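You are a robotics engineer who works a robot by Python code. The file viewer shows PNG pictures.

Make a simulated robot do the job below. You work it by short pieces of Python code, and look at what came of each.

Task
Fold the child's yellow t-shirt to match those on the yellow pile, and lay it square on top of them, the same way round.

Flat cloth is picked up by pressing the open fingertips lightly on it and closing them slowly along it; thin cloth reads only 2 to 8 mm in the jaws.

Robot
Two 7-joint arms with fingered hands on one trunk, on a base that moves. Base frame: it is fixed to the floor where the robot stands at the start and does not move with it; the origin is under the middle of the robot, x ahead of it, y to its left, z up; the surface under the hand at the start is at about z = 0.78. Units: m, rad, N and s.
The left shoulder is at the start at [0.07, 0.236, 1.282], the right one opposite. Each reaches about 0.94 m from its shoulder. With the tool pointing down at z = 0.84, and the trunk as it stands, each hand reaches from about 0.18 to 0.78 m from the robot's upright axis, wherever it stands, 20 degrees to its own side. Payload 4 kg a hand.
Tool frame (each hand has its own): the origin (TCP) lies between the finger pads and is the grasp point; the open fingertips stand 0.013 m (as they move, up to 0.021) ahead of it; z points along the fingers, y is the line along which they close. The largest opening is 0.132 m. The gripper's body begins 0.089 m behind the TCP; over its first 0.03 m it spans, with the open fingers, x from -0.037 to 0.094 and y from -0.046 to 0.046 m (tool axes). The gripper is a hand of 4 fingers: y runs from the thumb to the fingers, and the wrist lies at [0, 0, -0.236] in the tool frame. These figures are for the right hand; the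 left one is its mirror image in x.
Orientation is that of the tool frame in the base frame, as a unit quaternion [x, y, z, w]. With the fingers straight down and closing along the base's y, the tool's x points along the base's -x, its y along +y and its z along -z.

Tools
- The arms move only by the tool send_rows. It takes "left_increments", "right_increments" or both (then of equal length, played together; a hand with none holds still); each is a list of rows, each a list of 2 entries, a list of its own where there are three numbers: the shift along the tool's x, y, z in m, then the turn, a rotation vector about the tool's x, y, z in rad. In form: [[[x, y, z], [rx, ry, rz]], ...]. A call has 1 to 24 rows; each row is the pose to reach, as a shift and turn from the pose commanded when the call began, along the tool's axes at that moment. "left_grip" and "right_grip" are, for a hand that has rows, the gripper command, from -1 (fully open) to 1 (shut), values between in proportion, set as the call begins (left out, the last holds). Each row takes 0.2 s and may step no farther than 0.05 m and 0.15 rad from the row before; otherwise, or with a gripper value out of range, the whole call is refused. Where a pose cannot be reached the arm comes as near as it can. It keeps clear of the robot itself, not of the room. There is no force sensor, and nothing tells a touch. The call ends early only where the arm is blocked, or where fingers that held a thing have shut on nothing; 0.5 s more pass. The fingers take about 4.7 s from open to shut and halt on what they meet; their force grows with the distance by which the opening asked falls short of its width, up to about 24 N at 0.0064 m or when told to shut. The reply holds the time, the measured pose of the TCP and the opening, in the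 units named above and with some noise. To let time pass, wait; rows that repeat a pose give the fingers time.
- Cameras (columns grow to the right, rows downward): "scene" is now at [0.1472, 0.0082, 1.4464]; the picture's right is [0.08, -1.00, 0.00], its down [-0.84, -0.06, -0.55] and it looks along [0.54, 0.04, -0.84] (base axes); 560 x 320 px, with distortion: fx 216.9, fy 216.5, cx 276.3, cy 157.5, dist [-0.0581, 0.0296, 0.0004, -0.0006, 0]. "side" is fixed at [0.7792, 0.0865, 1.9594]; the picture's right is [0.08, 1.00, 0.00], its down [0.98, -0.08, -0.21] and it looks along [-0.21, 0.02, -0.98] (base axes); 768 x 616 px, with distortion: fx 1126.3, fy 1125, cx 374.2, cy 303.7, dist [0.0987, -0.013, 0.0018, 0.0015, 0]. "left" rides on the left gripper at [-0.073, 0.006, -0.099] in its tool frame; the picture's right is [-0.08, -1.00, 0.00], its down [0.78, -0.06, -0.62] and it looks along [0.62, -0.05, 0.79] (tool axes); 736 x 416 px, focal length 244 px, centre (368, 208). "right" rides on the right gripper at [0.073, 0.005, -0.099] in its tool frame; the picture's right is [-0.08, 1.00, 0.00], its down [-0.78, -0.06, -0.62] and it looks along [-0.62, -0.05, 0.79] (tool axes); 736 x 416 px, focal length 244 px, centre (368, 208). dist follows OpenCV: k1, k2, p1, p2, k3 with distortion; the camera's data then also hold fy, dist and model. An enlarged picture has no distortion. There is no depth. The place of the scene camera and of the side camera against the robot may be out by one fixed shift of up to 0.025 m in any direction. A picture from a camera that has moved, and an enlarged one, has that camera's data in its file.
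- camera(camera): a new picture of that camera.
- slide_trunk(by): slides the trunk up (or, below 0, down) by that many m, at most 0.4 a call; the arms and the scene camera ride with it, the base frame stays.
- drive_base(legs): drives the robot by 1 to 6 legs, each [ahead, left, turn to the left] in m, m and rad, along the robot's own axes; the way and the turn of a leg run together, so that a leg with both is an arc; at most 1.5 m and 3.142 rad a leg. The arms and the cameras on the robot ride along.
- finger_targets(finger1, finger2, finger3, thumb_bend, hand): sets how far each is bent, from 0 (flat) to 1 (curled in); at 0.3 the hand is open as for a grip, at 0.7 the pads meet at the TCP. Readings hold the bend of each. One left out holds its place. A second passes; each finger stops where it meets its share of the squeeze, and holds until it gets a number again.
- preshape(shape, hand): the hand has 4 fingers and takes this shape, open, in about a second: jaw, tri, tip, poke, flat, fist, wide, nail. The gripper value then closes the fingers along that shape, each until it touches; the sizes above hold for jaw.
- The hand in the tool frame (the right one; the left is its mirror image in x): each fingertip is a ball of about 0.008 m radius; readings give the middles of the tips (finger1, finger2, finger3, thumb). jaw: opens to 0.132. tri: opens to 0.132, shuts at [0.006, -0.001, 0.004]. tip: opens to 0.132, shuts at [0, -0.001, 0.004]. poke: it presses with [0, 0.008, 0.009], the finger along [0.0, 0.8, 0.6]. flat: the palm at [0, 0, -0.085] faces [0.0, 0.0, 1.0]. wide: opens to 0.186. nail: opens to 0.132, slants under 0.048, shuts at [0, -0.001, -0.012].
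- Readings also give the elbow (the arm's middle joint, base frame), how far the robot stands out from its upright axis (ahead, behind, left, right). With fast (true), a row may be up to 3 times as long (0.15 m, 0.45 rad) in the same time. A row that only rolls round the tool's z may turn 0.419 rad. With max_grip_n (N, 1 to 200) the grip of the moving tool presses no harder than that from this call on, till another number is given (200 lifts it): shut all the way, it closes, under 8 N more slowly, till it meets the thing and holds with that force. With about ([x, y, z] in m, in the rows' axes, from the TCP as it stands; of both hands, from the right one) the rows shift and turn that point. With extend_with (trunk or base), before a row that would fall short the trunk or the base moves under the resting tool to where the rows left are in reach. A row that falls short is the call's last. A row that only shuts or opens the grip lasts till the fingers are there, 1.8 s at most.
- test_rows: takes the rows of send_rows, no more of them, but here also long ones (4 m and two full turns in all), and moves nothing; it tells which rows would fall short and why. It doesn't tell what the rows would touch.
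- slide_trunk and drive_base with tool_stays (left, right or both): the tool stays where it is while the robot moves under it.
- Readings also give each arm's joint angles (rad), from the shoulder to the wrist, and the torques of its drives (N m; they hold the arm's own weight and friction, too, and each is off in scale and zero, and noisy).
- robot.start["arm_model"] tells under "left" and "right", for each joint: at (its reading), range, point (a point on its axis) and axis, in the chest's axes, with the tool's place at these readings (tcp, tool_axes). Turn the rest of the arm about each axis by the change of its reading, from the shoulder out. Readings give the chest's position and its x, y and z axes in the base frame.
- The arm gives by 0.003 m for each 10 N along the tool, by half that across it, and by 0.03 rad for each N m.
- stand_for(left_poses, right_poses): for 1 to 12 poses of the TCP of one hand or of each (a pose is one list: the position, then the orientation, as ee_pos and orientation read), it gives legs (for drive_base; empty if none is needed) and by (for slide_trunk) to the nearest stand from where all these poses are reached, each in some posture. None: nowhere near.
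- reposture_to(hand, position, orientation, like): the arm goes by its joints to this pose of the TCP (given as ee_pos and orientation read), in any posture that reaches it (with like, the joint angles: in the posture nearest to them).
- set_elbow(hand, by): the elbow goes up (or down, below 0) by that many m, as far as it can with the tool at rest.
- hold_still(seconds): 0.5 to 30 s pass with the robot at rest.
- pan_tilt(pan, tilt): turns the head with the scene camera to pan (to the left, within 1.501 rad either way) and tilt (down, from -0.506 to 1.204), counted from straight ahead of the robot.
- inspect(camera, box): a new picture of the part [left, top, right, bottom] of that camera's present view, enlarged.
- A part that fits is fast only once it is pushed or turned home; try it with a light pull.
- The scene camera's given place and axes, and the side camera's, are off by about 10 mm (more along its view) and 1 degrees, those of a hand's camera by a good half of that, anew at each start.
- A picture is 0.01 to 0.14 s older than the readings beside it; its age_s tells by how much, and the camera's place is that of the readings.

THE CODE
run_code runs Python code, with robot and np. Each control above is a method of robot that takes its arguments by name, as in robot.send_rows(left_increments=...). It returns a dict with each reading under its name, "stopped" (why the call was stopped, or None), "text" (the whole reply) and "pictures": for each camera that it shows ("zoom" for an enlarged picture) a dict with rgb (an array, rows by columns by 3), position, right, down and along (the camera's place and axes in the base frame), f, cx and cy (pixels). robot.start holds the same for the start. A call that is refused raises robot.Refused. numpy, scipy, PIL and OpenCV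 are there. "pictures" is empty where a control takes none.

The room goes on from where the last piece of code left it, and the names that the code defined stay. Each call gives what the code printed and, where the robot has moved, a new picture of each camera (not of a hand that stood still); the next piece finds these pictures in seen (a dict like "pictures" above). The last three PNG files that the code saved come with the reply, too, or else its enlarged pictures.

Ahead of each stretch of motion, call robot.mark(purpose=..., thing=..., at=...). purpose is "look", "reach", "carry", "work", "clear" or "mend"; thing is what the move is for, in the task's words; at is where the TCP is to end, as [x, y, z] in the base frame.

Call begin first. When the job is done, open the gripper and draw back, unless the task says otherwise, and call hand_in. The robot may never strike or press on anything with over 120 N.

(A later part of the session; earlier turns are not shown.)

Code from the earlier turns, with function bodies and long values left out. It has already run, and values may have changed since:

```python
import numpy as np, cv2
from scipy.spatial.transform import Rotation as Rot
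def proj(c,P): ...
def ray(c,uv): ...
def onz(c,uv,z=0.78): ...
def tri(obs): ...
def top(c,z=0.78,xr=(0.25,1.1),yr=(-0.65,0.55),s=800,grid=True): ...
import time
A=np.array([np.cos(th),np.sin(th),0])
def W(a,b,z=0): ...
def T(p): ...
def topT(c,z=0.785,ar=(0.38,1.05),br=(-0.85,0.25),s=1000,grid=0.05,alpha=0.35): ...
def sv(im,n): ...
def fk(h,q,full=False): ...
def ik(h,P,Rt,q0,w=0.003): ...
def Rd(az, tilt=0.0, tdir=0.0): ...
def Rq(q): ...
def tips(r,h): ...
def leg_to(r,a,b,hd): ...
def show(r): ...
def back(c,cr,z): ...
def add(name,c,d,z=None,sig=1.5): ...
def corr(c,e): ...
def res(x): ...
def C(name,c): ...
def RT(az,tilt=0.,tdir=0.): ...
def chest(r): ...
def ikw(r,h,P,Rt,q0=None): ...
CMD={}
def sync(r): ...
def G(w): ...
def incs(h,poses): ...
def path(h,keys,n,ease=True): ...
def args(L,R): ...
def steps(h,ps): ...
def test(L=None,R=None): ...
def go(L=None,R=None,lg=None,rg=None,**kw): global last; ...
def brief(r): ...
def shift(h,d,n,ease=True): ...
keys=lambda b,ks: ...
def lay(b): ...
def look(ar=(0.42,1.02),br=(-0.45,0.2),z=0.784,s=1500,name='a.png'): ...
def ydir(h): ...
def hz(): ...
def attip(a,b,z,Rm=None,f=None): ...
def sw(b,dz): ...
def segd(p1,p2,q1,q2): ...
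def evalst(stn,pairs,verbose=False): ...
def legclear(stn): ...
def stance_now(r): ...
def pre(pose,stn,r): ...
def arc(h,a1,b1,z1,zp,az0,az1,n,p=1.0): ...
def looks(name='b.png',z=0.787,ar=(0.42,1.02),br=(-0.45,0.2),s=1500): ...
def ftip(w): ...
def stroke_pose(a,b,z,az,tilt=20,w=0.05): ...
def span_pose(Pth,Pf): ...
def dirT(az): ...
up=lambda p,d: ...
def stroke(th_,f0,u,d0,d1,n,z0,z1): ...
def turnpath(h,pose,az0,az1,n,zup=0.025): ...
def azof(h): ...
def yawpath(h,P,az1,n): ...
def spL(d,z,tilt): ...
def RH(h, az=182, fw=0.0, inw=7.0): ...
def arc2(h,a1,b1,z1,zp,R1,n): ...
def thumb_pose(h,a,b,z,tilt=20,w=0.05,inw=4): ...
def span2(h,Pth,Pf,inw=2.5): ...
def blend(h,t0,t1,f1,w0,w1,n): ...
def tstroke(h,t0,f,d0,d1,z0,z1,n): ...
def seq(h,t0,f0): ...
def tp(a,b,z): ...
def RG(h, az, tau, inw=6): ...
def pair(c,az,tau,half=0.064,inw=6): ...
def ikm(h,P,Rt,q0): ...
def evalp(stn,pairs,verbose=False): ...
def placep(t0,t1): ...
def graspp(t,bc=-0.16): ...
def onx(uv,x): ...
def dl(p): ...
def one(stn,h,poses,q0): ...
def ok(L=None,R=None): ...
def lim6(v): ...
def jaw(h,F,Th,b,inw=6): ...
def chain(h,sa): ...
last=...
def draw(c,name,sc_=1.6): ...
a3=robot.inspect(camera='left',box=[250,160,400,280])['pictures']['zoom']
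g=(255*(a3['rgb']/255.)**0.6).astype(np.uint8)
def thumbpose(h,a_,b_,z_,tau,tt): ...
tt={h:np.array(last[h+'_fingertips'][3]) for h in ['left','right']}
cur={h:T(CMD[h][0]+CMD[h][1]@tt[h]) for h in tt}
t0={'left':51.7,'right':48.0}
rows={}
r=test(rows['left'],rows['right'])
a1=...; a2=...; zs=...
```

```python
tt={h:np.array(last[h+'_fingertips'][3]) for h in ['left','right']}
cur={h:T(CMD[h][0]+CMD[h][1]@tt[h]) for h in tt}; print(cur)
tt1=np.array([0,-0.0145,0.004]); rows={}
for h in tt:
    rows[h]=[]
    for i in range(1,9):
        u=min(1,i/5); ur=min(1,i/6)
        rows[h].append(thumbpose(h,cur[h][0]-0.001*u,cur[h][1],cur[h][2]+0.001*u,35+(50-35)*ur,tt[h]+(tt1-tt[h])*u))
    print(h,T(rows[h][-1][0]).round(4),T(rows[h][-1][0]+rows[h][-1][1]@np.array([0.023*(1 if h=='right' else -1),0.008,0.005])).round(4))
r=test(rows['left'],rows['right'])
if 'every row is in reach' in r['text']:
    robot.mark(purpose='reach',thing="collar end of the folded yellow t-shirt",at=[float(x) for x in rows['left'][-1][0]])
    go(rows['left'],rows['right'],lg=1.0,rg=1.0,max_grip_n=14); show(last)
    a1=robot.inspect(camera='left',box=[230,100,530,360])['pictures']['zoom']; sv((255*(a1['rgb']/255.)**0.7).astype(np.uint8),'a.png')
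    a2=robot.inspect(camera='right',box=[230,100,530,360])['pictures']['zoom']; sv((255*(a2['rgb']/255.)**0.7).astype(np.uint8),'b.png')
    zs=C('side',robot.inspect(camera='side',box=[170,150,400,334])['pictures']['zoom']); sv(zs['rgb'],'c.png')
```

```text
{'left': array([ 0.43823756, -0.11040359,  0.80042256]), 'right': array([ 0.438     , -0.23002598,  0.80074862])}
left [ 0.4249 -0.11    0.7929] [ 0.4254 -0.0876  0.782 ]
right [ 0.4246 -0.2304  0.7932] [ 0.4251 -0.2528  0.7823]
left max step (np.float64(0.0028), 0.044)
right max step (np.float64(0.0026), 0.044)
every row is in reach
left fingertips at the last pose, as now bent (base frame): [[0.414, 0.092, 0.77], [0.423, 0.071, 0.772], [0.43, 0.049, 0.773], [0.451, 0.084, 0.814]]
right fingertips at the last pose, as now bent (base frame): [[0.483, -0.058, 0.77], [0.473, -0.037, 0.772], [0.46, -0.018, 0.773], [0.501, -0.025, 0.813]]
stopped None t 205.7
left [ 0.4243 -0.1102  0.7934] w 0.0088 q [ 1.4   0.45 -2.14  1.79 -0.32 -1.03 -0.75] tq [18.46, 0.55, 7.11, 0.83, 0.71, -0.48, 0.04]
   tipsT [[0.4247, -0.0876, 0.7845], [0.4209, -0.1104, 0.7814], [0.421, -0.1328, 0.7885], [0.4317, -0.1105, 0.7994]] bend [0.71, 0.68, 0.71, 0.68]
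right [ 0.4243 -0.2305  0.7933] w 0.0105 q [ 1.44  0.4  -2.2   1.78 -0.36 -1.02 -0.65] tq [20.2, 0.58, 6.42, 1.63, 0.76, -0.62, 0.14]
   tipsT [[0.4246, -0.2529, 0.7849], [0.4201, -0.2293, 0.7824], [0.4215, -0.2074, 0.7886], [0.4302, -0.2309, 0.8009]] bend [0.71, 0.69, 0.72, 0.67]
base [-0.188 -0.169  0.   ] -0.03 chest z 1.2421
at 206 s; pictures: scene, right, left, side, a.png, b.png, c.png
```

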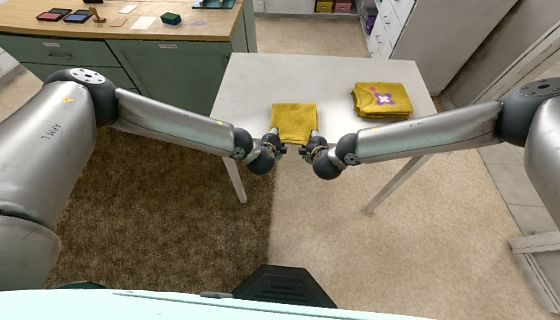

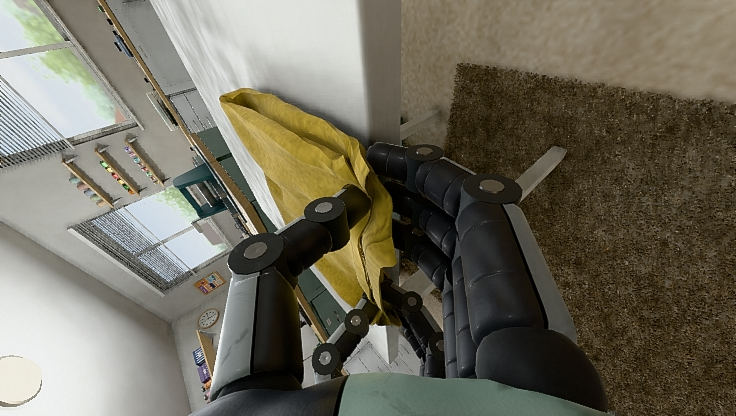

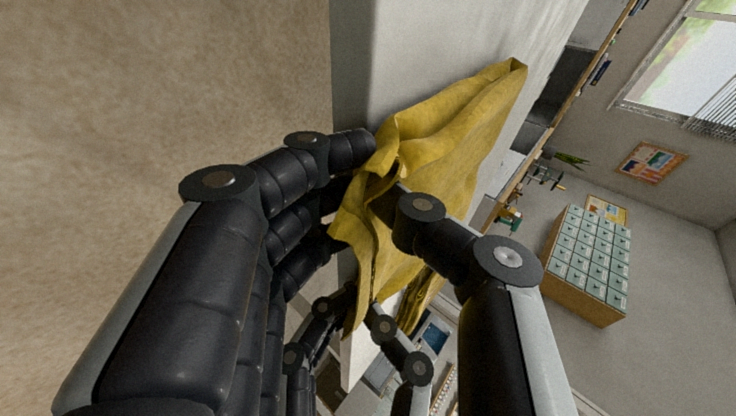

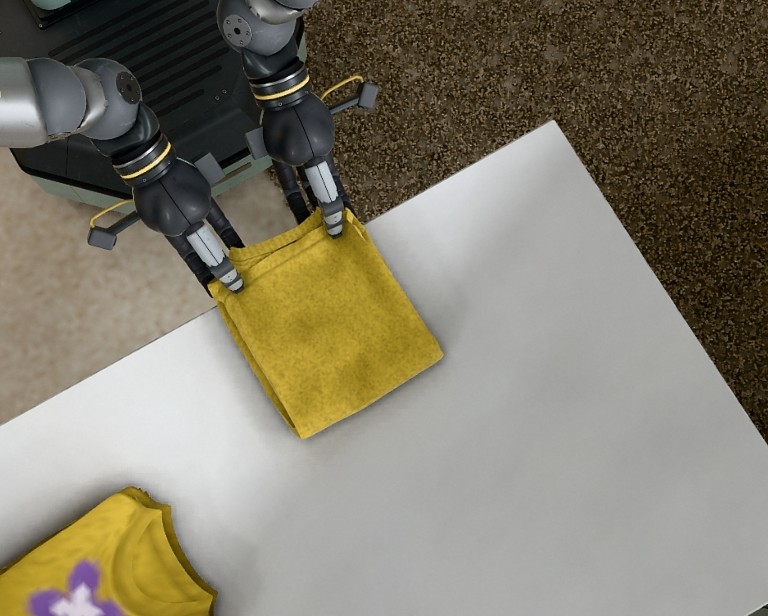

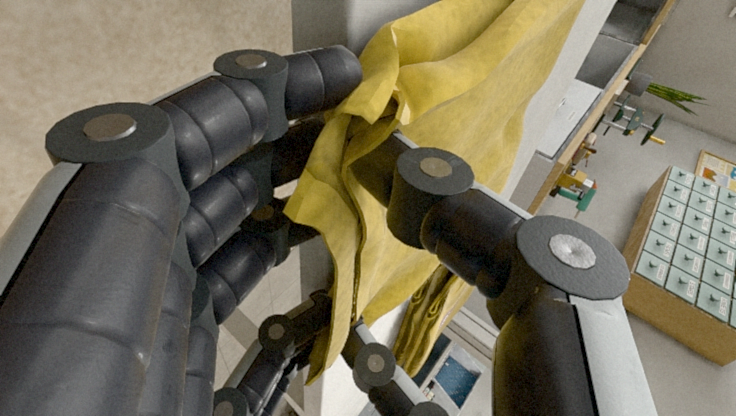

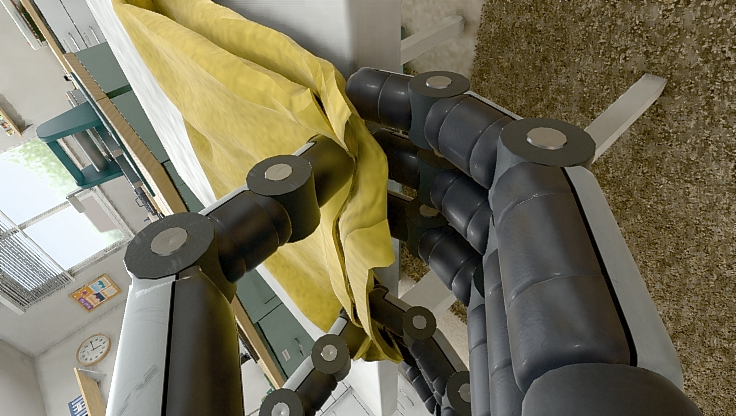

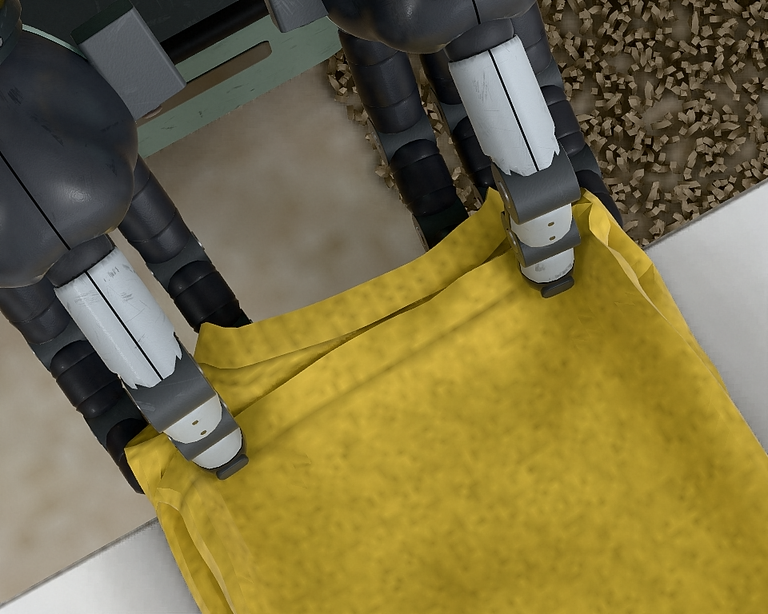

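```python
HALF=0.060
def pl_(d,z,tau,az=274.6):
    c=W(0.672,-0.630,z)+d*dirT(94.6); return pair(c,az,tau,HALF)
def pchain(te): return [pl_(0.0,1.02,max(te,-15)),pl_(0.08,0.955,max(te,-28)),pl_(0.18,0.845,te)]
lim6(1.55)
t_=time.time(); res_={}
for te in [-30,-45]:
    out=[]
    for sa in [0.14,0.22]:
        for sb in [-0.62,-0.54,-0.46,-0.38]:
            for hd in [0,14,28]:
                for tz in [-0.04,0.08]:
                    stn=(sa,sb,hd,tz); lc=min(legclear(stn))
                    if lc<0.02: continue
                    if time.time()-t_>100: continue
                    e=evalp(stn,pchain(te)); out.append((min(e[0],e[1]),stn,e,lc))
    out.sort(key=lambda x:-x[0]); res_[te]=out; print(te,len(out),time.time()-t_)
    for o_ in out[:8]: print('  ',o_)
lim6(2.00713)
```

```text
-30 34 6.400430917739868
   (0.09, (0.22, -0.46, 14, -0.04), (0.09, 0.14, 0.121), 0.047)
   (0.09, (0.22, -0.38, 0, -0.04), (0.1, 0.09, 0.105), 0.111)
   (0.05, (0.22, -0.46, 14, 0.08), (0.05, 0.07, 0.133), 0.047)
   (0.03, (0.22, -0.38, 0, 0.08), (0.08, 0.03, 0.119), 0.111)
   (0.0, (0.14, -0.46, 14, -0.04), (0.04, 0.0, 0.106), 0.114)
   (-0.04, (0.14, -0.54, 28, -0.04), (-0.04, 0.03, 0.122), 0.07)
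   (-0.1, (0.14, -0.38, 0, -0.04), (0.09, -0.1, 0.084), 0.165)
   (-0.14, (0.14, -0.54, 28, 0.08), (-0.09, -0.14, 0.105), 0.07)
-45 34 13.050071001052856
   (-0.26, (0.22, -0.46, 14, -0.04), (0.09, -0.26, 0.115), 0.047)
   (-0.45, (0.22, -0.46, 14, 0.08), (0.05, -0.45, 0.129), 0.047)
   (-0.52, (0.22, -0.38, 0, -0.04), (0.1, -0.52, 0.113), 0.111)
   (-0.6, (0.22, -0.38, 14, -0.04), (-0.6, 0.0, 0.122), 0.098)
   (-0.62, (0.22, -0.38, 14, 0.08), (-0.62, -0.09, 0.134), 0.098)
   (-0.63, (0.14, -0.46, 14, -0.04), (0.04, -0.63, 0.107), 0.114)
   (-0.63, (0.22, -0.46, 28, -0.04), (-0.63, 0.0, 0.134), 0.047)
   (-0.64, (0.14, -0.54, 28, -0.04), (-0.04, -0.64, 0.112), 0.07)
at 206 s; pictures: none, as the robot has not moved
```

```python
lim6(1.55)
evalp((0.22,-0.46,14,-0.04),pchain(-30),True)
evalp((0.22,-0.38,0,-0.04),pchain(-30),True)
t_=time.time()
for te in [-30,-40]:
    out=[]
    for sa in [0.22,0.26,0.30]:
        for sb in [-0.46,-0.42,-0.38,-0.34]:
            for hd in [-7,0,7,14]:
                for tz in [-0.04,0.02]:
                    stn=(sa,sb,hd,tz); lc=min(legclear(stn))
                    if lc<0.02 or time.time()-t_>100: continue
                    e=evalp(stn,pchain(te)); out.append((min(e[0],e[1]),stn,e,lc))
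    out.sort(key=lambda x:-x[0]); print(te,len(out),time.time()-t_)
    for o_ in out[:8]: print('  ',o_)
lim6(2.00713)
```

```text
left [ 0.612 -0.635  1.02 ] [ 1.99 -0.31 -1.66  1.64 -1.09  0.21  1.9 ] 0.09 elbow [ 0.55 -0.28  1.37]
right [ 0.732 -0.625  1.02 ] [ 2.33  0.54 -2.39  1.96 -1.3   0.51 -1.82] 0.16 elbow [ 0.62 -0.77  1.44]
left [ 0.606 -0.555  0.955] [ 1.77  0.06 -1.8   2.01 -0.84 -0.11  1.79] 0.47 elbow [ 0.56 -0.14  1.31]
right [ 0.725 -0.545  0.955] [ 2.12  0.1  -2.41  1.76 -1.26  0.55 -1.61] 0.15 elbow [ 0.65 -0.61  1.4 ]
left [ 0.598 -0.455  0.845] [ 1.58  0.35 -2.04  2.08 -0.61 -0.27  1.42] 0.43 elbow [ 0.53 -0.04  1.23]
right [ 0.717 -0.446  0.845] [ 1.77 -0.2  -2.4   1.32 -1.33  0.53 -1.61] 0.14 elbow [ 0.65 -0.51  1.29]
left [ 0.612 -0.635  1.02 ] [ 2.   -0.3  -1.71  1.55 -1.1   0.21  2.04] 0.1 elbow [ 0.58 -0.28  1.37]
right [ 0.732 -0.625  1.02 ] [ 2.26  0.37 -2.37  1.78 -1.27  0.52 -2.06] 0.19 elbow [ 0.56 -0.72  1.44]
left [ 0.606 -0.555  0.955] [ 1.81  0.07 -1.83  2.01 -0.85 -0.19  2.02] 0.47 elbow [ 0.63 -0.15  1.32]
right [ 0.725 -0.545  0.955] [ 2.1  -0.03 -2.4   1.65 -1.26  0.52 -1.81] 0.17 elbow [ 0.6  -0.58  1.4 ]
left [ 0.598 -0.455  0.845] [ 1.6   0.34 -2.07  2.14 -0.61 -0.43  1.67] 0.37 elbow [ 0.63 -0.05  1.24]
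right [ 0.717 -0.446  0.845] [ 1.75 -0.31 -2.38  1.26 -1.36  0.46 -1.79] 0.09 elbow [ 0.61 -0.49  1.28]
-30 84 14.897171974182129
   (0.09, (0.22, -0.46, 14, -0.04), (0.09, 0.14, 0.121), 0.047)
   (0.09, (0.22, -0.42, 7, -0.04), (0.09, 0.13, 0.114), 0.078)
   (0.09, (0.22, -0.38, 0, -0.04), (0.1, 0.09, 0.105), 0.111)
   (0.09, (0.26, -0.38, 0, -0.04), (0.09, 0.12, 0.102), 0.084)
   (0.08, (0.26, -0.42, 7, -0.04), (0.08, 0.16, 0.112), 0.048)
   (0.07, (0.22, -0.46, 14, 0.02), (0.07, 0.11, 0.127), 0.047)
   (0.07, (0.22, -0.42, 7, 0.02), (0.07, 0.09, 0.119), 0.078)
   (0.07, (0.22, -0.38, 0, 0.02), (0.09, 0.07, 0.111), 0.111)
-40 84 30.15187096595764
   (0.0, (0.22, -0.46, 14, -0.04), (0.09, 0.0, 0.114), 0.047)
   (0.0, (0.26, -0.42, 7, -0.04), (0.08, 0.0, 0.109), 0.048)
   (-0.05, (0.22, -0.34, 0, -0.04), (-0.05, 0.0, 0.104), 0.14)
   (-0.05, (0.3, -0.38, 0, -0.04), (0.06, -0.05, 0.095), 0.057)
   (-0.07, (0.26, -0.42, 7, 0.02), (0.06, -0.07, 0.119), 0.048)
   (-0.08, (0.22, -0.46, 14, 0.02), (0.07, -0.08, 0.12), 0.047)
   (-0.08, (0.22, -0.34, 0, 0.02), (-0.08, 0.0, 0.112), 0.14)
   (-0.09, (0.22, -0.38, 7, -0.04), (-0.09, 0.0, 0.113), 0.104)
at 206 s; pictures: none, as the robot has not moved
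```

```python
c_now=(CMD['left'][0]+CMD['right'][0])/2; print(T(c_now))
bc=T(c_now)[1]
def prepair(pr_,stn): return tuple(pre(p,stn,last) for p in pr_)
def liftkeys(stn,hang):
    hp=prepair(hang,stn); ch=(hp[0][0]+hp[1][0])/2; a1,b1,z1=T(ch); azh=274.6-stn[2]
    ks=[pair(W(0.436,bc,0.835),180,45,HALF),pair(W(0.455,bc,0.91),180,29,HALF),pair(W(0.46,bc,0.975),180,15,HALF)]
    for u in [0.2,0.4,0.6,0.8]:
        ks.append(pair(W(0.46+(a1-0.46)*u**1.3,bc+(b1-bc)*u**1.3,1.015+(z1-1.015)*u),180+(azh-180)*u,8+(-15-8)*u,HALF))
    return ks+[hp]
for stn in [(0.22,-0.46,14),(0.22,-0.42,7),(0.22,-0.38,0),(0.25,-0.42,7),(0.22,-0.48,16)]:
    hang=pl_(0.0,1.03,-15)
    ks=liftkeys(stn,hang)+[prepair(p,stn) for p in [pl_(0.0,1.0,-17),pl_(0.03,0.975,-22),pl_(0.08,0.945,-28),pl_(0.13,0.90,-30),pl_(0.18,0.845,-30),pl_(0.20,0.842,-30),pl_(0.25,0.87,-30)]]
    print(stn,ok([k_[0] for k_ in ks],[k_[1] for k_ in ks]))
```

```text
[ 0.42475097 -0.17021478  0.79303501]
(0.22, -0.46, 14) OK
(0.22, -0.42, 7) right hand would fall short: row 15 (row 15: joint 2, 5 at its end (1 is at the shoulder); short by 0.008 m and 0.0 rad; no clear posture reaches the 
(0.22, -0.38, 0) right hand would fall short: row 15 (row 15: joint 2, 5 at its end (1 is at the shoulder); short by 0.026 m and 0.0 rad; no clear posture reaches the 
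(0.25, -0.42, 7) OK
(0.22, -0.48, 16) OK
at 206 s; pictures: scene, side
```

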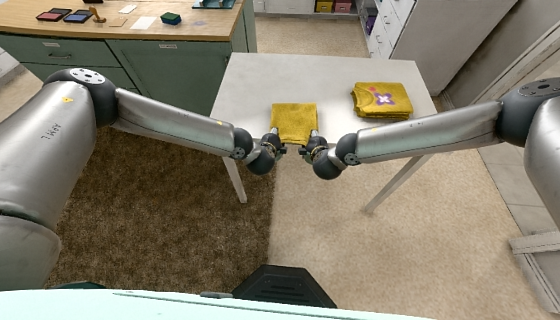

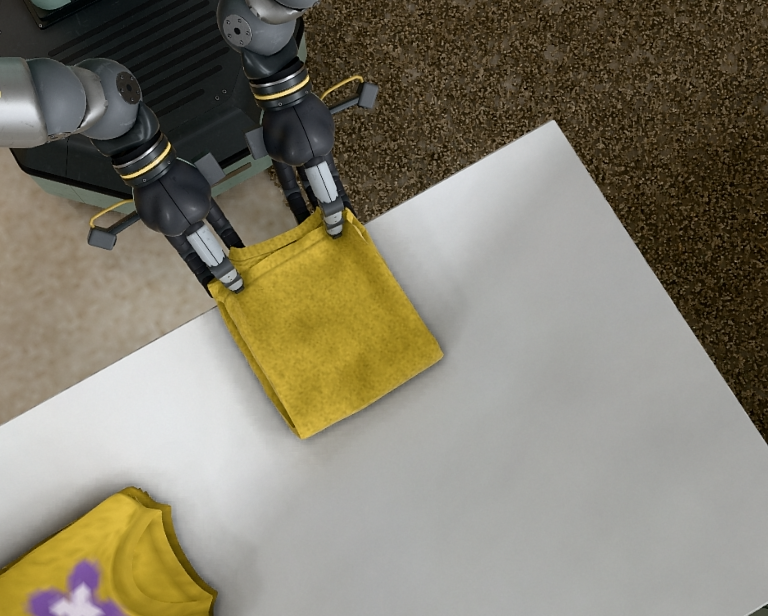

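```python
ks=[pair(W(0.434,bc,0.835),180,46,HALF),pair(W(0.455,bc,0.905),180,31,HALF),pair(W(0.475,bc,0.965),180,16,HALF),pair(W(0.478,bc,1.005),180,6,HALF)]
L=path('left',[k_[0] for k_ in ks],16); R=path('right',[k_[1] for k_ in ks],16)
r=test(L,R)
if 'every row is in reach' in r['text']:
    robot.mark(purpose='carry',thing="folded yellow t-shirt to the yellow pile",at=[float(x) for x in L[-1][0]])
    go(L,R); show(last)
    sc=C('scene',seen['scene']) if False else None
    cs=C('scene',robot.camera(camera='scene')['pictures']['scene'])
    u=proj(cs,W(0.48,bc,0.93)); box=[int(u[0]-60),int(max(0,u[1]-45)),int(u[0]+60),int(u[1]+40)]
    zz=C('scene',robot.inspect(camera='scene',box=box)['pictures']['zoom']); sv(cv2.resize(zz['rgb'],None,fx=1.6,fy=1.6,interpolation=cv2.INTER_CUBIC),'a.png')
    zs=C('side',robot.inspect(camera='side',box=[130,120,460,384])['pictures']['zoom']); sv(zs['rgb'],'c.png')
```

```text
left max step (np.float64(0.0169), 0.068)
right max step (np.float64(0.0169), 0.068)
every row is in reach
left fingertips at the last pose, as now bent (base frame): [[0.466, 0.116, 0.999], [0.471, 0.093, 0.999], [0.485, 0.074, 1.004], [0.489, 0.101, 1.005]]
right fingertips at the last pose, as now bent (base frame): [[0.535, -0.034, 0.999], [0.521, -0.015, 1.0], [0.516, 0.007, 1.004], [0.54, -0.007, 1.006]]
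stopped None t 209.4
left [ 0.4782 -0.1101  1.0058] w 0.0028 q [ 1.84  0.2  -1.85  1.12 -1.34  0.31 -0.63] tq [23.2, 1.57, 6.71, -3.42, -0.06, -0.11, -0.06]
   tipsT [[0.4755, -0.0874, 0.9989], [0.4671, -0.1113, 0.9987], [0.4765, -0.1337, 1.004], [0.4856, -0.1109, 1.0055]] bend [0.72, 0.67, 0.73, 0.69]
right [ 0.4786 -0.2304  1.0055] w 0.0042 q [ 1.87  0.18 -1.9   1.12 -1.3   0.35 -0.61] tq [25.58, 1.27, 5.58, -2.76, -0.13, -0.19, 0.19]
   tipsT [[0.4738, -0.2529, 0.9986], [0.4689, -0.2293, 0.9989], [0.4759, -0.2072, 1.0043], [0.4869, -0.2302, 1.0053]] bend [0.72, 0.67, 0.72, 0.69]
base [-0.188 -0.169  0.   ] -0.03 chest z 1.2417
at 210 s; pictures: scene, right, left, side, a.png, c.png
```

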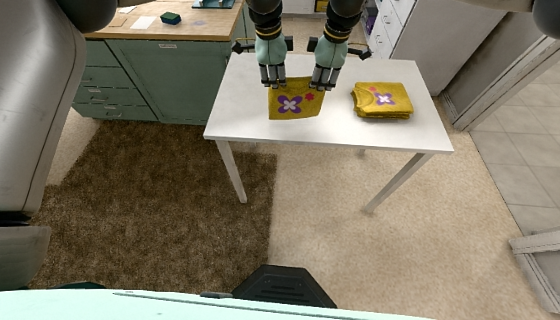

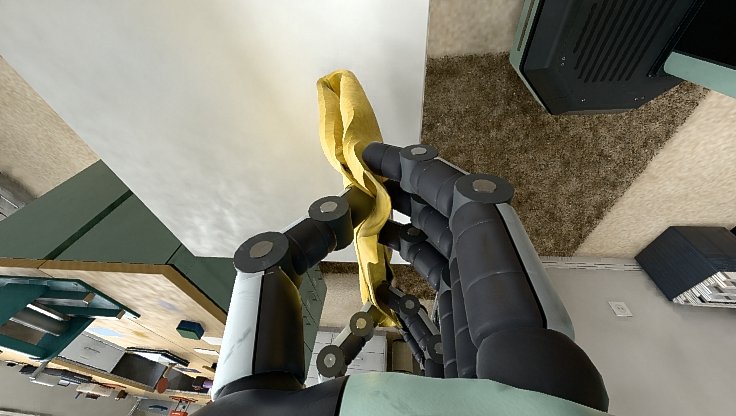

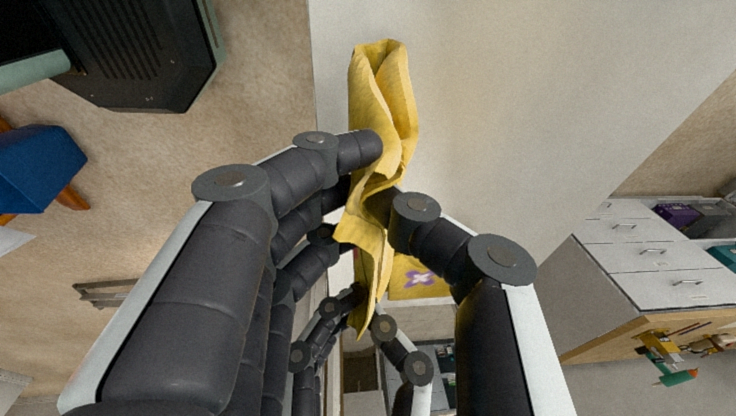

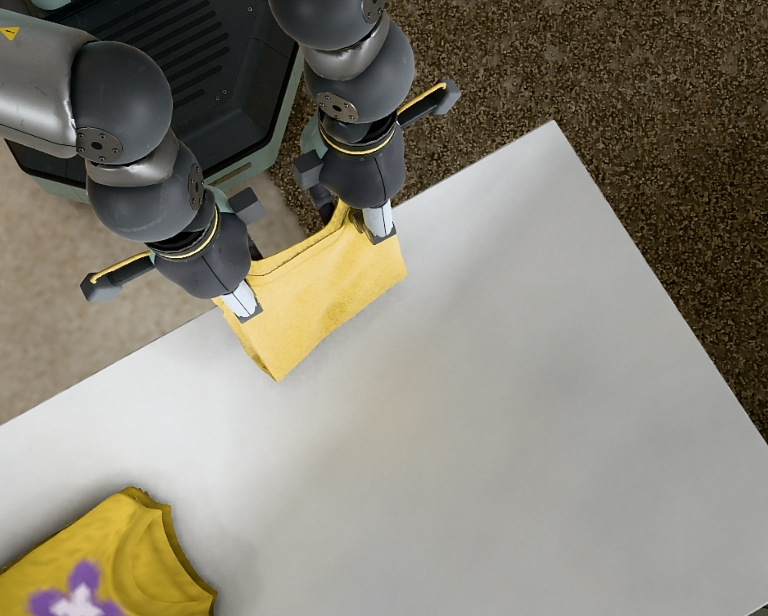

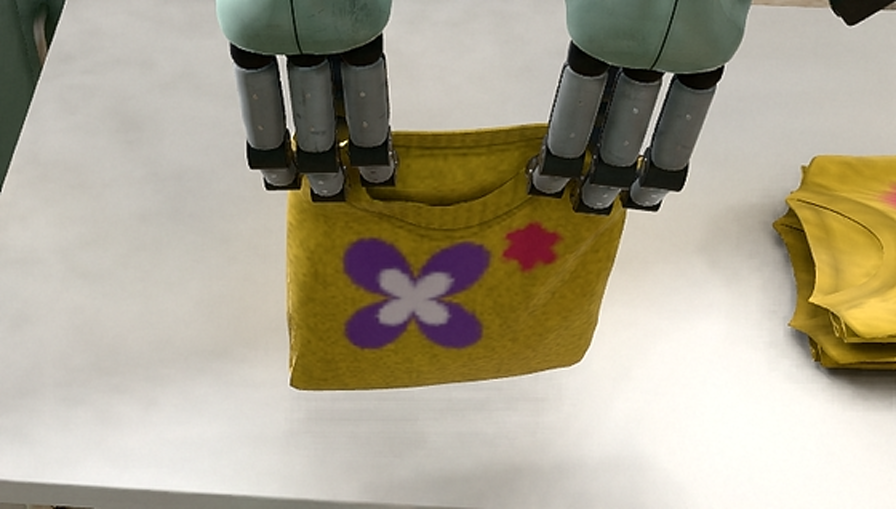

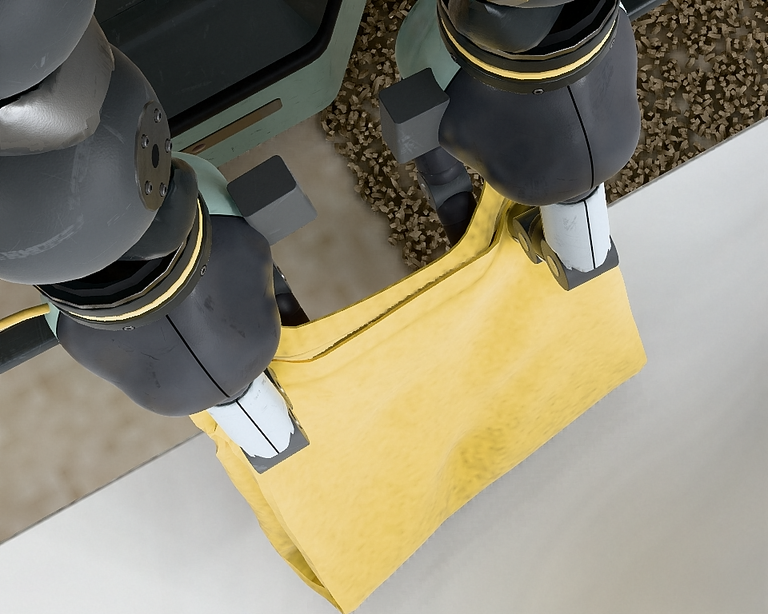

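```python
cS=C('side',seen['side']); cL=C('left',seen['left']); cR=C('right',seen['right'])
for nm,obs in [('botL',[(zz,(291/1.6,387/1.6)),(cS,(408,275))]),('botR',[(zz,(583/1.6,361/1.6)),(cS,(278,381))]),('botL2',[(zz,(291/1.6,387/1.6)),(cL,(358,43))]),('botR2',[(zz,(583/1.6,361/1.6)),(cR,(345,71))])]:
    p,e=tri(obs); print(nm,T(p).round(4),e)
def ona(c,uv,a_):
    d=ray(c,uv); return c['position']+d*(a_-c['position']@A)/(d@A)
for nm,uv in [('flower',(413,297)),('star',(531,246)),('neck',(440,203)),('backneck',(470,130))]: print(nm,T(ona(zz,(uv[0]/1.6,uv[1]/1.6),0.478)).round(4))
```

```text
botL [ 0.5164 -0.0732  0.7967] [0.0033, 0.0033]
botR [ 0.5466 -0.2549  0.8049] [0.0085, 0.0085]
botL2 [ 0.4804 -0.0811  0.8357] [0.0006, 0.0006]
botR2 [ 0.5166 -0.2531  0.8392] [0.0055, 0.0055]
flower [ 0.478  -0.152   0.9168]
star [ 0.478  -0.2115  0.9568]
neck [ 0.478  -0.1628  0.9814]
backneck [ 0.478  -0.1743  1.0251]
at 210 s; pictures: none, as the robot has not moved
```

```python
stP=(0.22,-0.46,14)
hang=pl_(0.0,1.025,-14)
hp=prepair(hang,stP); ch=T((hp[0][0]+hp[1][0])/2); azh=274.6-stP[2]+stance_now(last)[2]; print(ch,azh)
c0_=T((CMD['left'][0]+CMD['right'][0])/2); n=20; L=[];R=[]
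for i in range(1,n+1):
    u=i/n; u=0.4*u+0.6*(0.5-0.5*np.cos(np.pi*u)); v=u**1.2
    c_=c0_+(ch-c0_)*np.array([v,v,u]); p=pair(W(*c_),180+(azh-180)*u,6+(-14-6)*u,HALF); L.append(p[0]); R.append(p[1])
print(np.linalg.norm(L[-1][0]-hp[0][0]),Rot.from_matrix(L[-1][1].T@hp[0][1]).magnitude())
r=test(L,R)
if 'every row is in reach' in r['text']:
    robot.mark(purpose='carry',thing="folded yellow t-shirt to the yellow pile",at=[float(x) for x in hang[0][0]])
    go(L,R); show(last)
```

```text
[ 0.20929023 -0.44349365  1.025     ] 260.5652978520862
5.551115123125783e-17 5.195570106741424e-16
left max step (np.float64(0.0329), 0.097)
right max step (np.float64(0.0218), 0.097)
every row is in reach
left fingertips at the last pose, as now bent (base frame): [[0.296, -0.342, 1.021], [0.32, -0.345, 1.022], [0.339, -0.328, 1.025], [0.315, -0.326, 1.022]]
right fingertips at the last pose, as now bent (base frame): [[0.456, -0.302, 1.02], [0.435, -0.313, 1.022], [0.411, -0.31, 1.025], [0.43, -0.294, 1.022]]
stopped None t 216.8
left [ 0.1501 -0.434   1.0249] w 0.0021 q [ 1.93 -0.32 -1.58  1.62 -1.22  0.17  1.86] tq [13.71, 6.14, 8.81, -2.92, 0.42, -0.21, 0.04]
   tipsT [[0.1273, -0.4334, 1.0202], [0.1492, -0.4469, 1.022], [0.1723, -0.4397, 1.0243], [0.1511, -0.4288, 1.0224]] bend [0.73, 0.67, 0.73, 0.71]
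right [ 0.2689 -0.4538  1.0251] w 0.0038 q [ 2.34  0.56 -2.37  1.97 -1.32  0.52 -1.82] tq [17.6, -2.57, 4.91, -4.13, -0.78, -0.13, 0.14]
   tipsT [[0.2903, -0.4624, 1.0199], [0.2659, -0.4649, 1.0223], [0.2468, -0.4514, 1.0252], [0.2704, -0.4473, 1.0228]] bend [0.72, 0.67, 0.73, 0.69]
base [-0.188 -0.169  0.   ] -0.03 chest z 1.2415
at 217 s; pictures: scene, right, left, side
```

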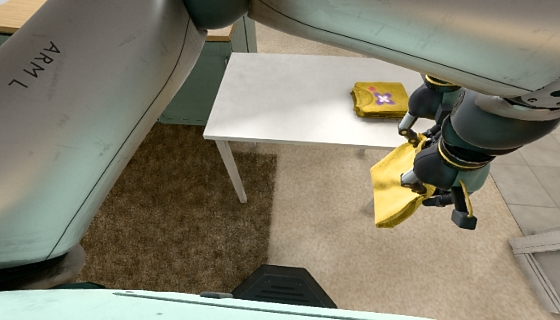

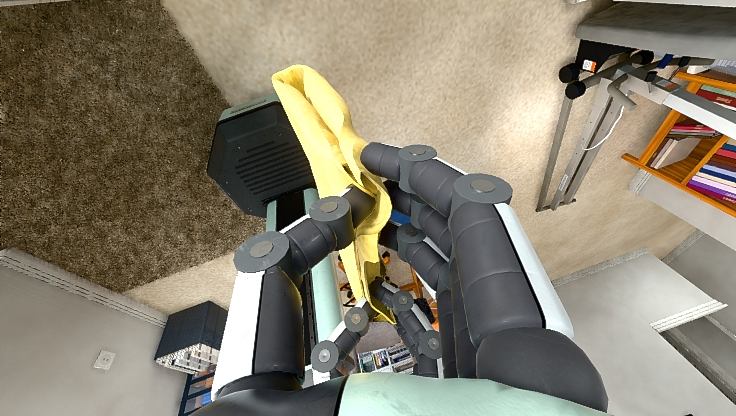

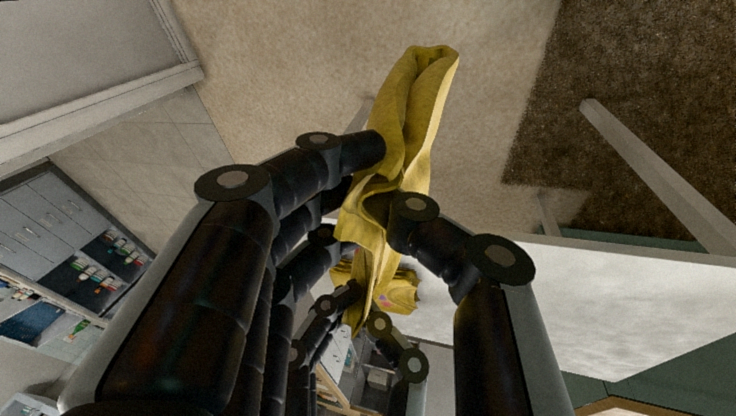

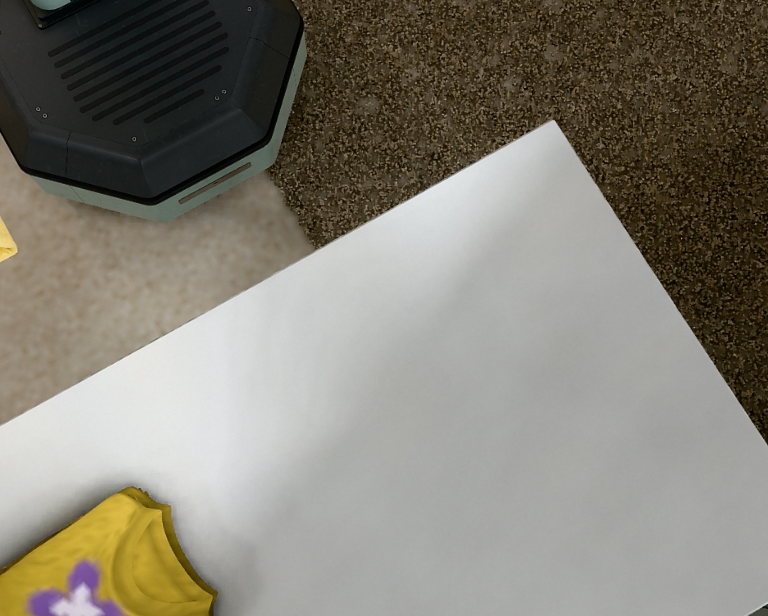

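```python
lg_=leg_to(last,*stP); print(lg_)
a0,b0,h0=stance_now(last); pos=np.array([a0,b0]); hd=np.radians(h0); worst=9
for i in range(40):
    hm=hd+lg_[2]/80; pos=pos+np.array([np.cos(hm)*lg_[0]-np.sin(hm)*lg_[1],np.sin(hm)*lg_[0]+np.cos(hm)*lg_[1]])/40; hd+=lg_[2]/40
    worst=min(worst,min(legclear((pos[0],pos[1],np.degrees(hd),0))))
print(pos,np.degrees(hd),worst,last['stands out'])
if worst>0.03:
    robot.mark(purpose='carry',thing="folded yellow t-shirt to the yellow pile",at=[float(x) for x in hang[0][0]])
    last=robot.drive_base(legs=[lg_]); sync(last); show(last)
```

```text
[0.3705079477704076, -0.33933392598541623, 0.24495176201781682]
[ 0.22000064 -0.46000045] 13.999999999999986 0.047 [0.57, 0.29, 0.31, 0.48]
stopped None t 220.3
left [ 0.6107 -0.6399  1.0243] w 0.0021 q [ 1.93 -0.32 -1.58  1.62 -1.22  0.17  1.86] tq [14.55, 6.29, 8.86, -3.09, 0.36, -0.27, 0.16]
   tipsT [[0.5885, -0.6447, 1.0196], [0.6129, -0.6526, 1.0214], [0.6336, -0.6401, 1.0236], [0.6105, -0.6345, 1.0218]] bend [0.73, 0.67, 0.73, 0.71]
right [ 0.7306 -0.6306  1.0248] w 0.0038 q [ 2.34  0.56 -2.36  1.97 -1.32  0.52 -1.82] tq [19.19, -1.92, 6.04, -2.49, -0.81, 0.06, 0.14]
   tipsT [[0.7533, -0.634, 1.0195], [0.7302, -0.6421, 1.022], [0.7085, -0.6336, 1.0249], [0.7304, -0.624, 1.0225]] bend [0.72, 0.67, 0.73, 0.69]
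base [ 0.2188 -0.4674  0.    ] 13.66 chest z 1.2413
at 220 s; pictures: scene, right, left, side
```

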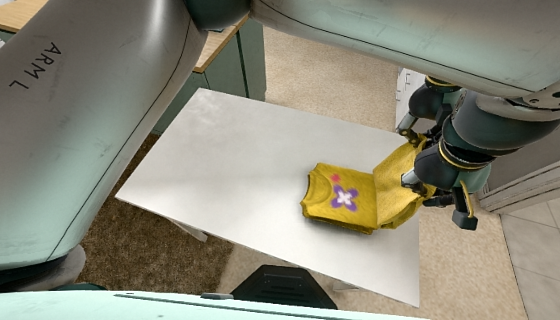

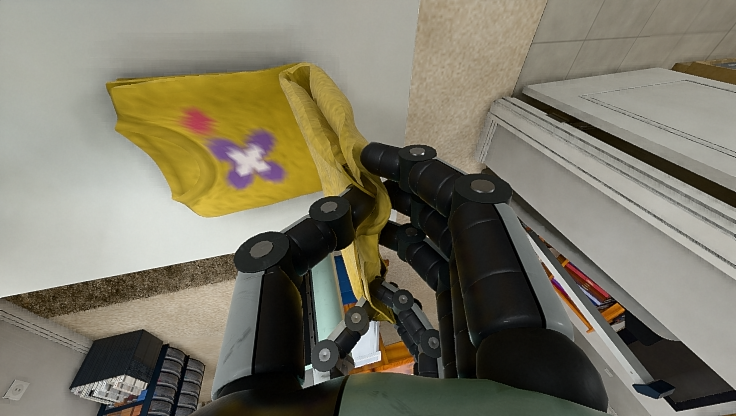

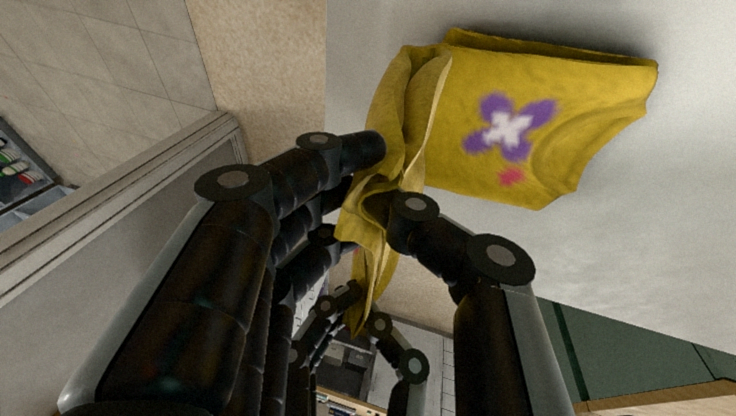

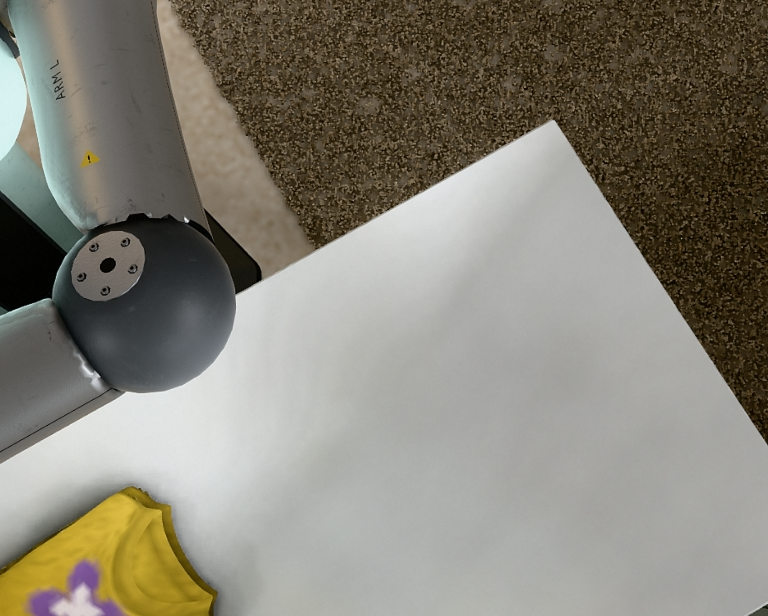

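```python
def grab():
    return {n:C(n,robot.camera(camera=n)['pictures'][n]) for n in ['left','right','scene','side']}
def zoomat(name,c,P,wpx,hpx):
    u=proj(c,P); H,W_=c['rgb'].shape[:2]
    box=[int(max(0,u[0]-wpx/2)),int(max(0,u[1]-hpx/2)),int(min(W_,u[0]+wpx/2)),int(min(H,u[1]+hpx/2))]
    return C(name,robot.inspect(camera=name,box=box)['pictures']['zoom'])
g=grab(); AR_,BR_=(0.53,0.80),(-0.70,-0.37)
zS=zoomat('scene',g['scene'],W(0.665,-0.55,0.83),150,110)
ims=[topT(c,z=0.815,ar=AR_,br=BR_,s=2000) for c in [g['left'],g['right'],zS,g['side']]]
sv(np.vstack([np.hstack(ims[:2]),np.hstack(ims[2:])]),'a.png')
sv(cv2.resize(zS['rgb'],None,fx=2,fy=2,interpolation=cv2.INTER_CUBIC),'b.png')
zL=zoomat('left',g['left'],W(0.59,-0.62,0.84),200,120); zR=zoomat('right',g['right'],W(0.75,-0.62,0.84),200,120)
sv(np.vstack([cv2.resize(zL['rgb'],(736,zL['rgb'].shape[0])) if False else np.pad(zL['rgb'],((0,0),(0,736-zL['rgb'].shape[1]),(0,0))),np.pad(zR['rgb'],((0,0),(0,736-zR['rgb'].shape[1]),(0,0)))]),'c.png'); print(zL['rgb'].shape,zR['rgb'].shape,zS['rgb'].shape)
```

```text
(416, 736, 3) (416, 736, 3) (318, 560, 3)
at 224 s; pictures: a.png, b.png, c.png
```

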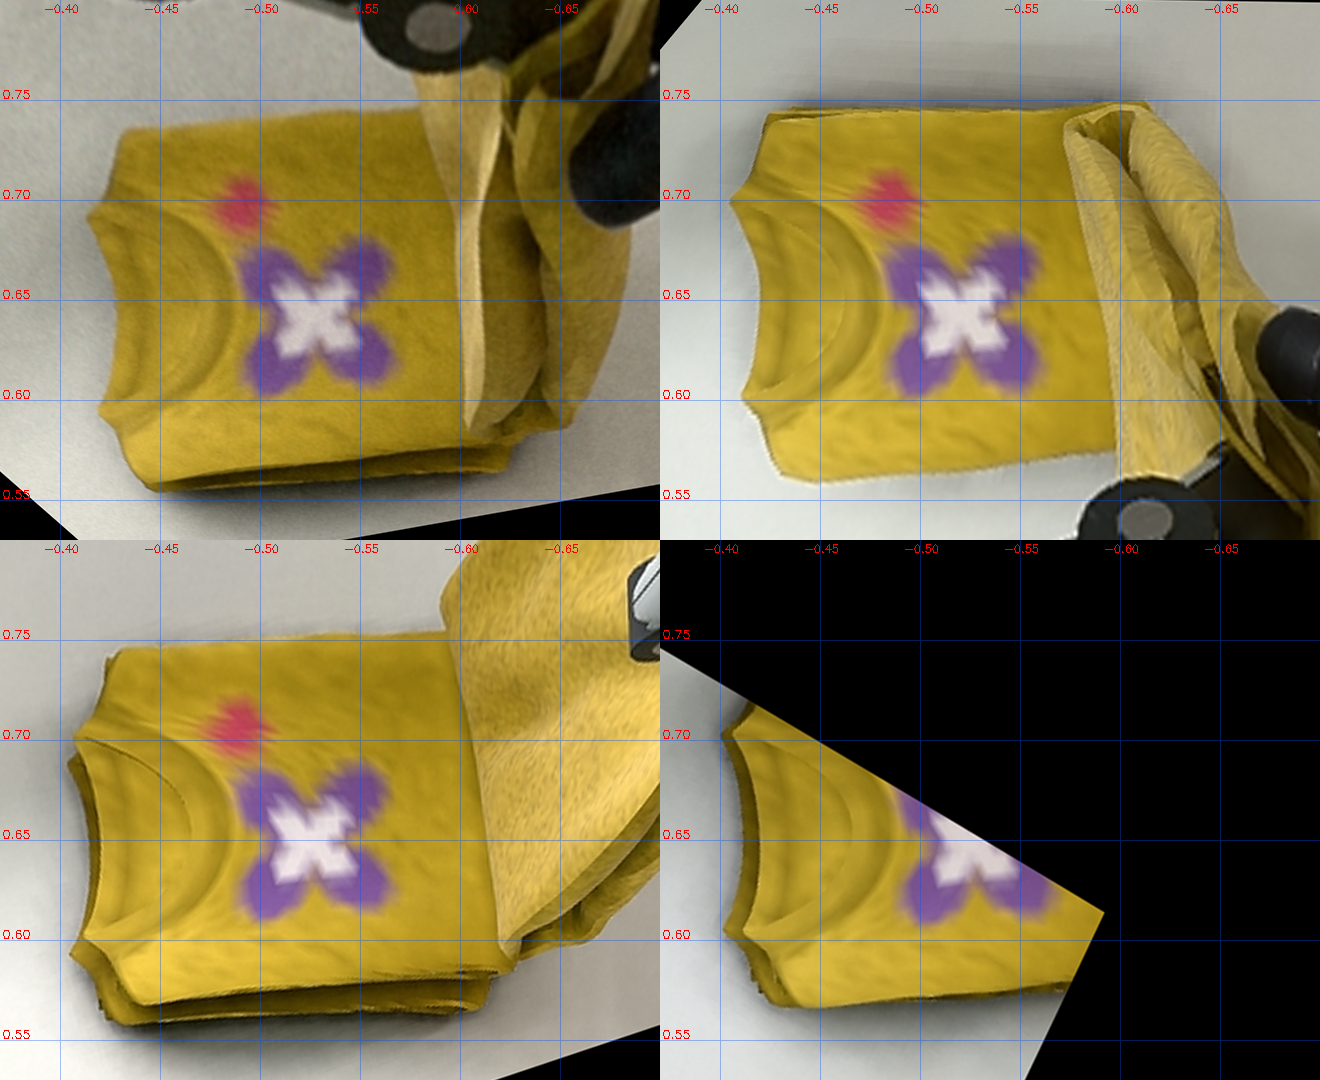

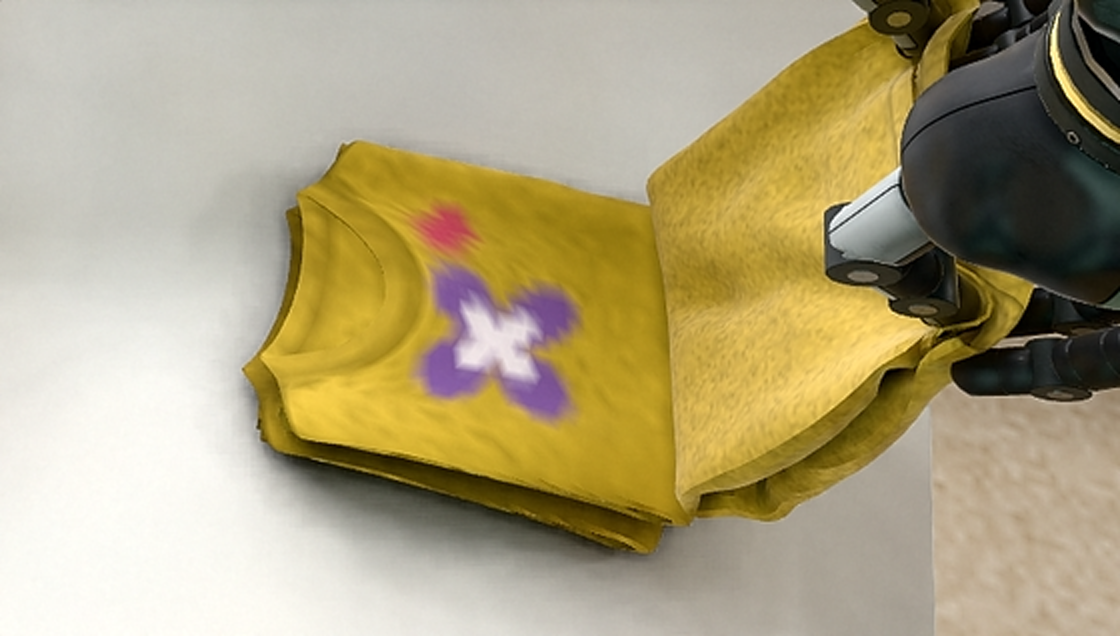

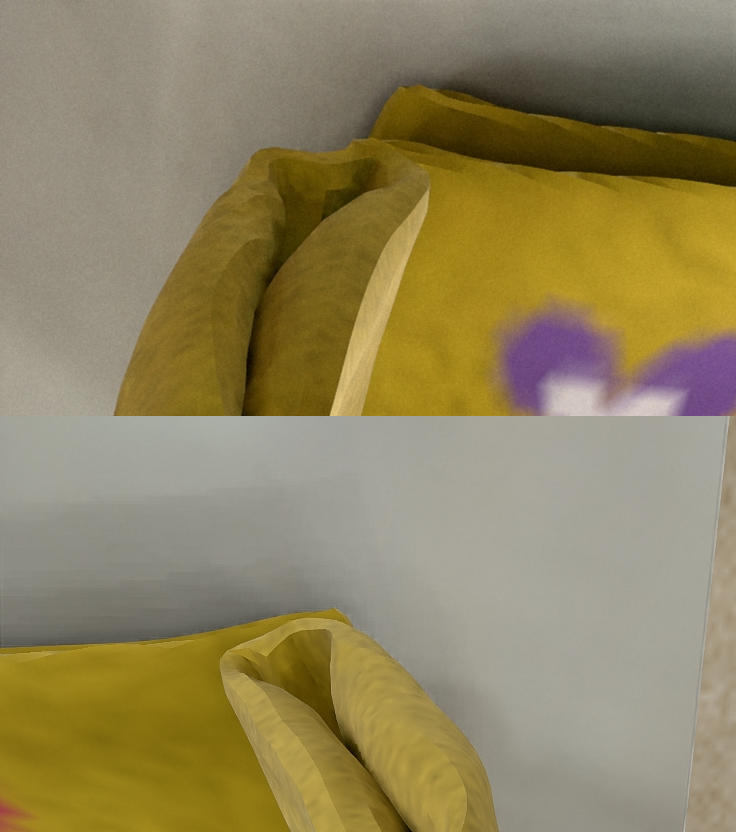

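```python
for nm,obs in [('near thumb-side',[(zL,(428,180)),(zS,(681/2,503/2))]),('near print-side',[(zL,(256,152)),(zS,(778/2,520/2))]),('far thumb-side',[(zR,(222,657-416)),(zS,(648/2,182/2))])]:
    p,e=tri(obs); print(nm,T(p).round(4),e)
for z_ in [0.84,0.85]:
    print(z_,'L',[T(onz(zL,u,z_))[:2].round(3).tolist() for u in [(428,180),(385,142),(256,152)]],'R',[T(onz(zR,(u[0],u[1]-416),z_))[:2].round(3).tolist() for u in [(222,657),(300,620),(345,624)]])
print('pile corners L',[T(onz(zL,u,z_))[:2].round(3).tolist() for u,z_ in [((357,140),0.81),((400,87),0.79)]],'R',[T(onz(zR,(u[0],u[1]-416),z_))[:2].round(3).tolist() for u,z_ in [((337,609),0.79),((337,609),0.81)]])
print('cams',T(zL['position']).round(3),T(zR['position']).round(3),T(zS['position']).round(3))
im=np.ascontiguousarray(cv2.resize(g['scene']['rgb'][100:240,370:500],None,fx=5,fy=5,interpolation=cv2.INTER_CUBIC))
for h in ['left','right']:
    for u in proj(g['scene'],tips(last,h)): cv2.circle(im,(int((u[0]-370+.5)*5),int((u[1]-100+.5)*5)),3,(0,255,0),-1)
sv(im,'a.png')
```

```text
near thumb-side [ 0.5778 -0.609   0.8551] [0.0006, 0.0006]
near print-side [ 0.5823 -0.6512  0.8552] [0.0023, 0.0023]
far thumb-side [ 0.7468 -0.5798  0.8488] [0.0013, 0.0013]
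0.84 L [[0.58, -0.608], [0.574, -0.622], [0.583, -0.654]] R [[0.745, -0.578], [0.753, -0.601], [0.751, -0.613]]
0.85 L [[0.578, -0.609], [0.573, -0.622], [0.581, -0.653]] R [[0.748, -0.579], [0.755, -0.601], [0.754, -0.613]]
pile corners L [[0.58, -0.629], [0.568, -0.621]] R [[0.745, -0.613], [0.749, -0.613]]
cams [ 0.533 -0.63   1.11 ] [ 0.813 -0.603  1.119] [ 0.359 -0.418  1.412]
at 224 s; pictures: a.png
```

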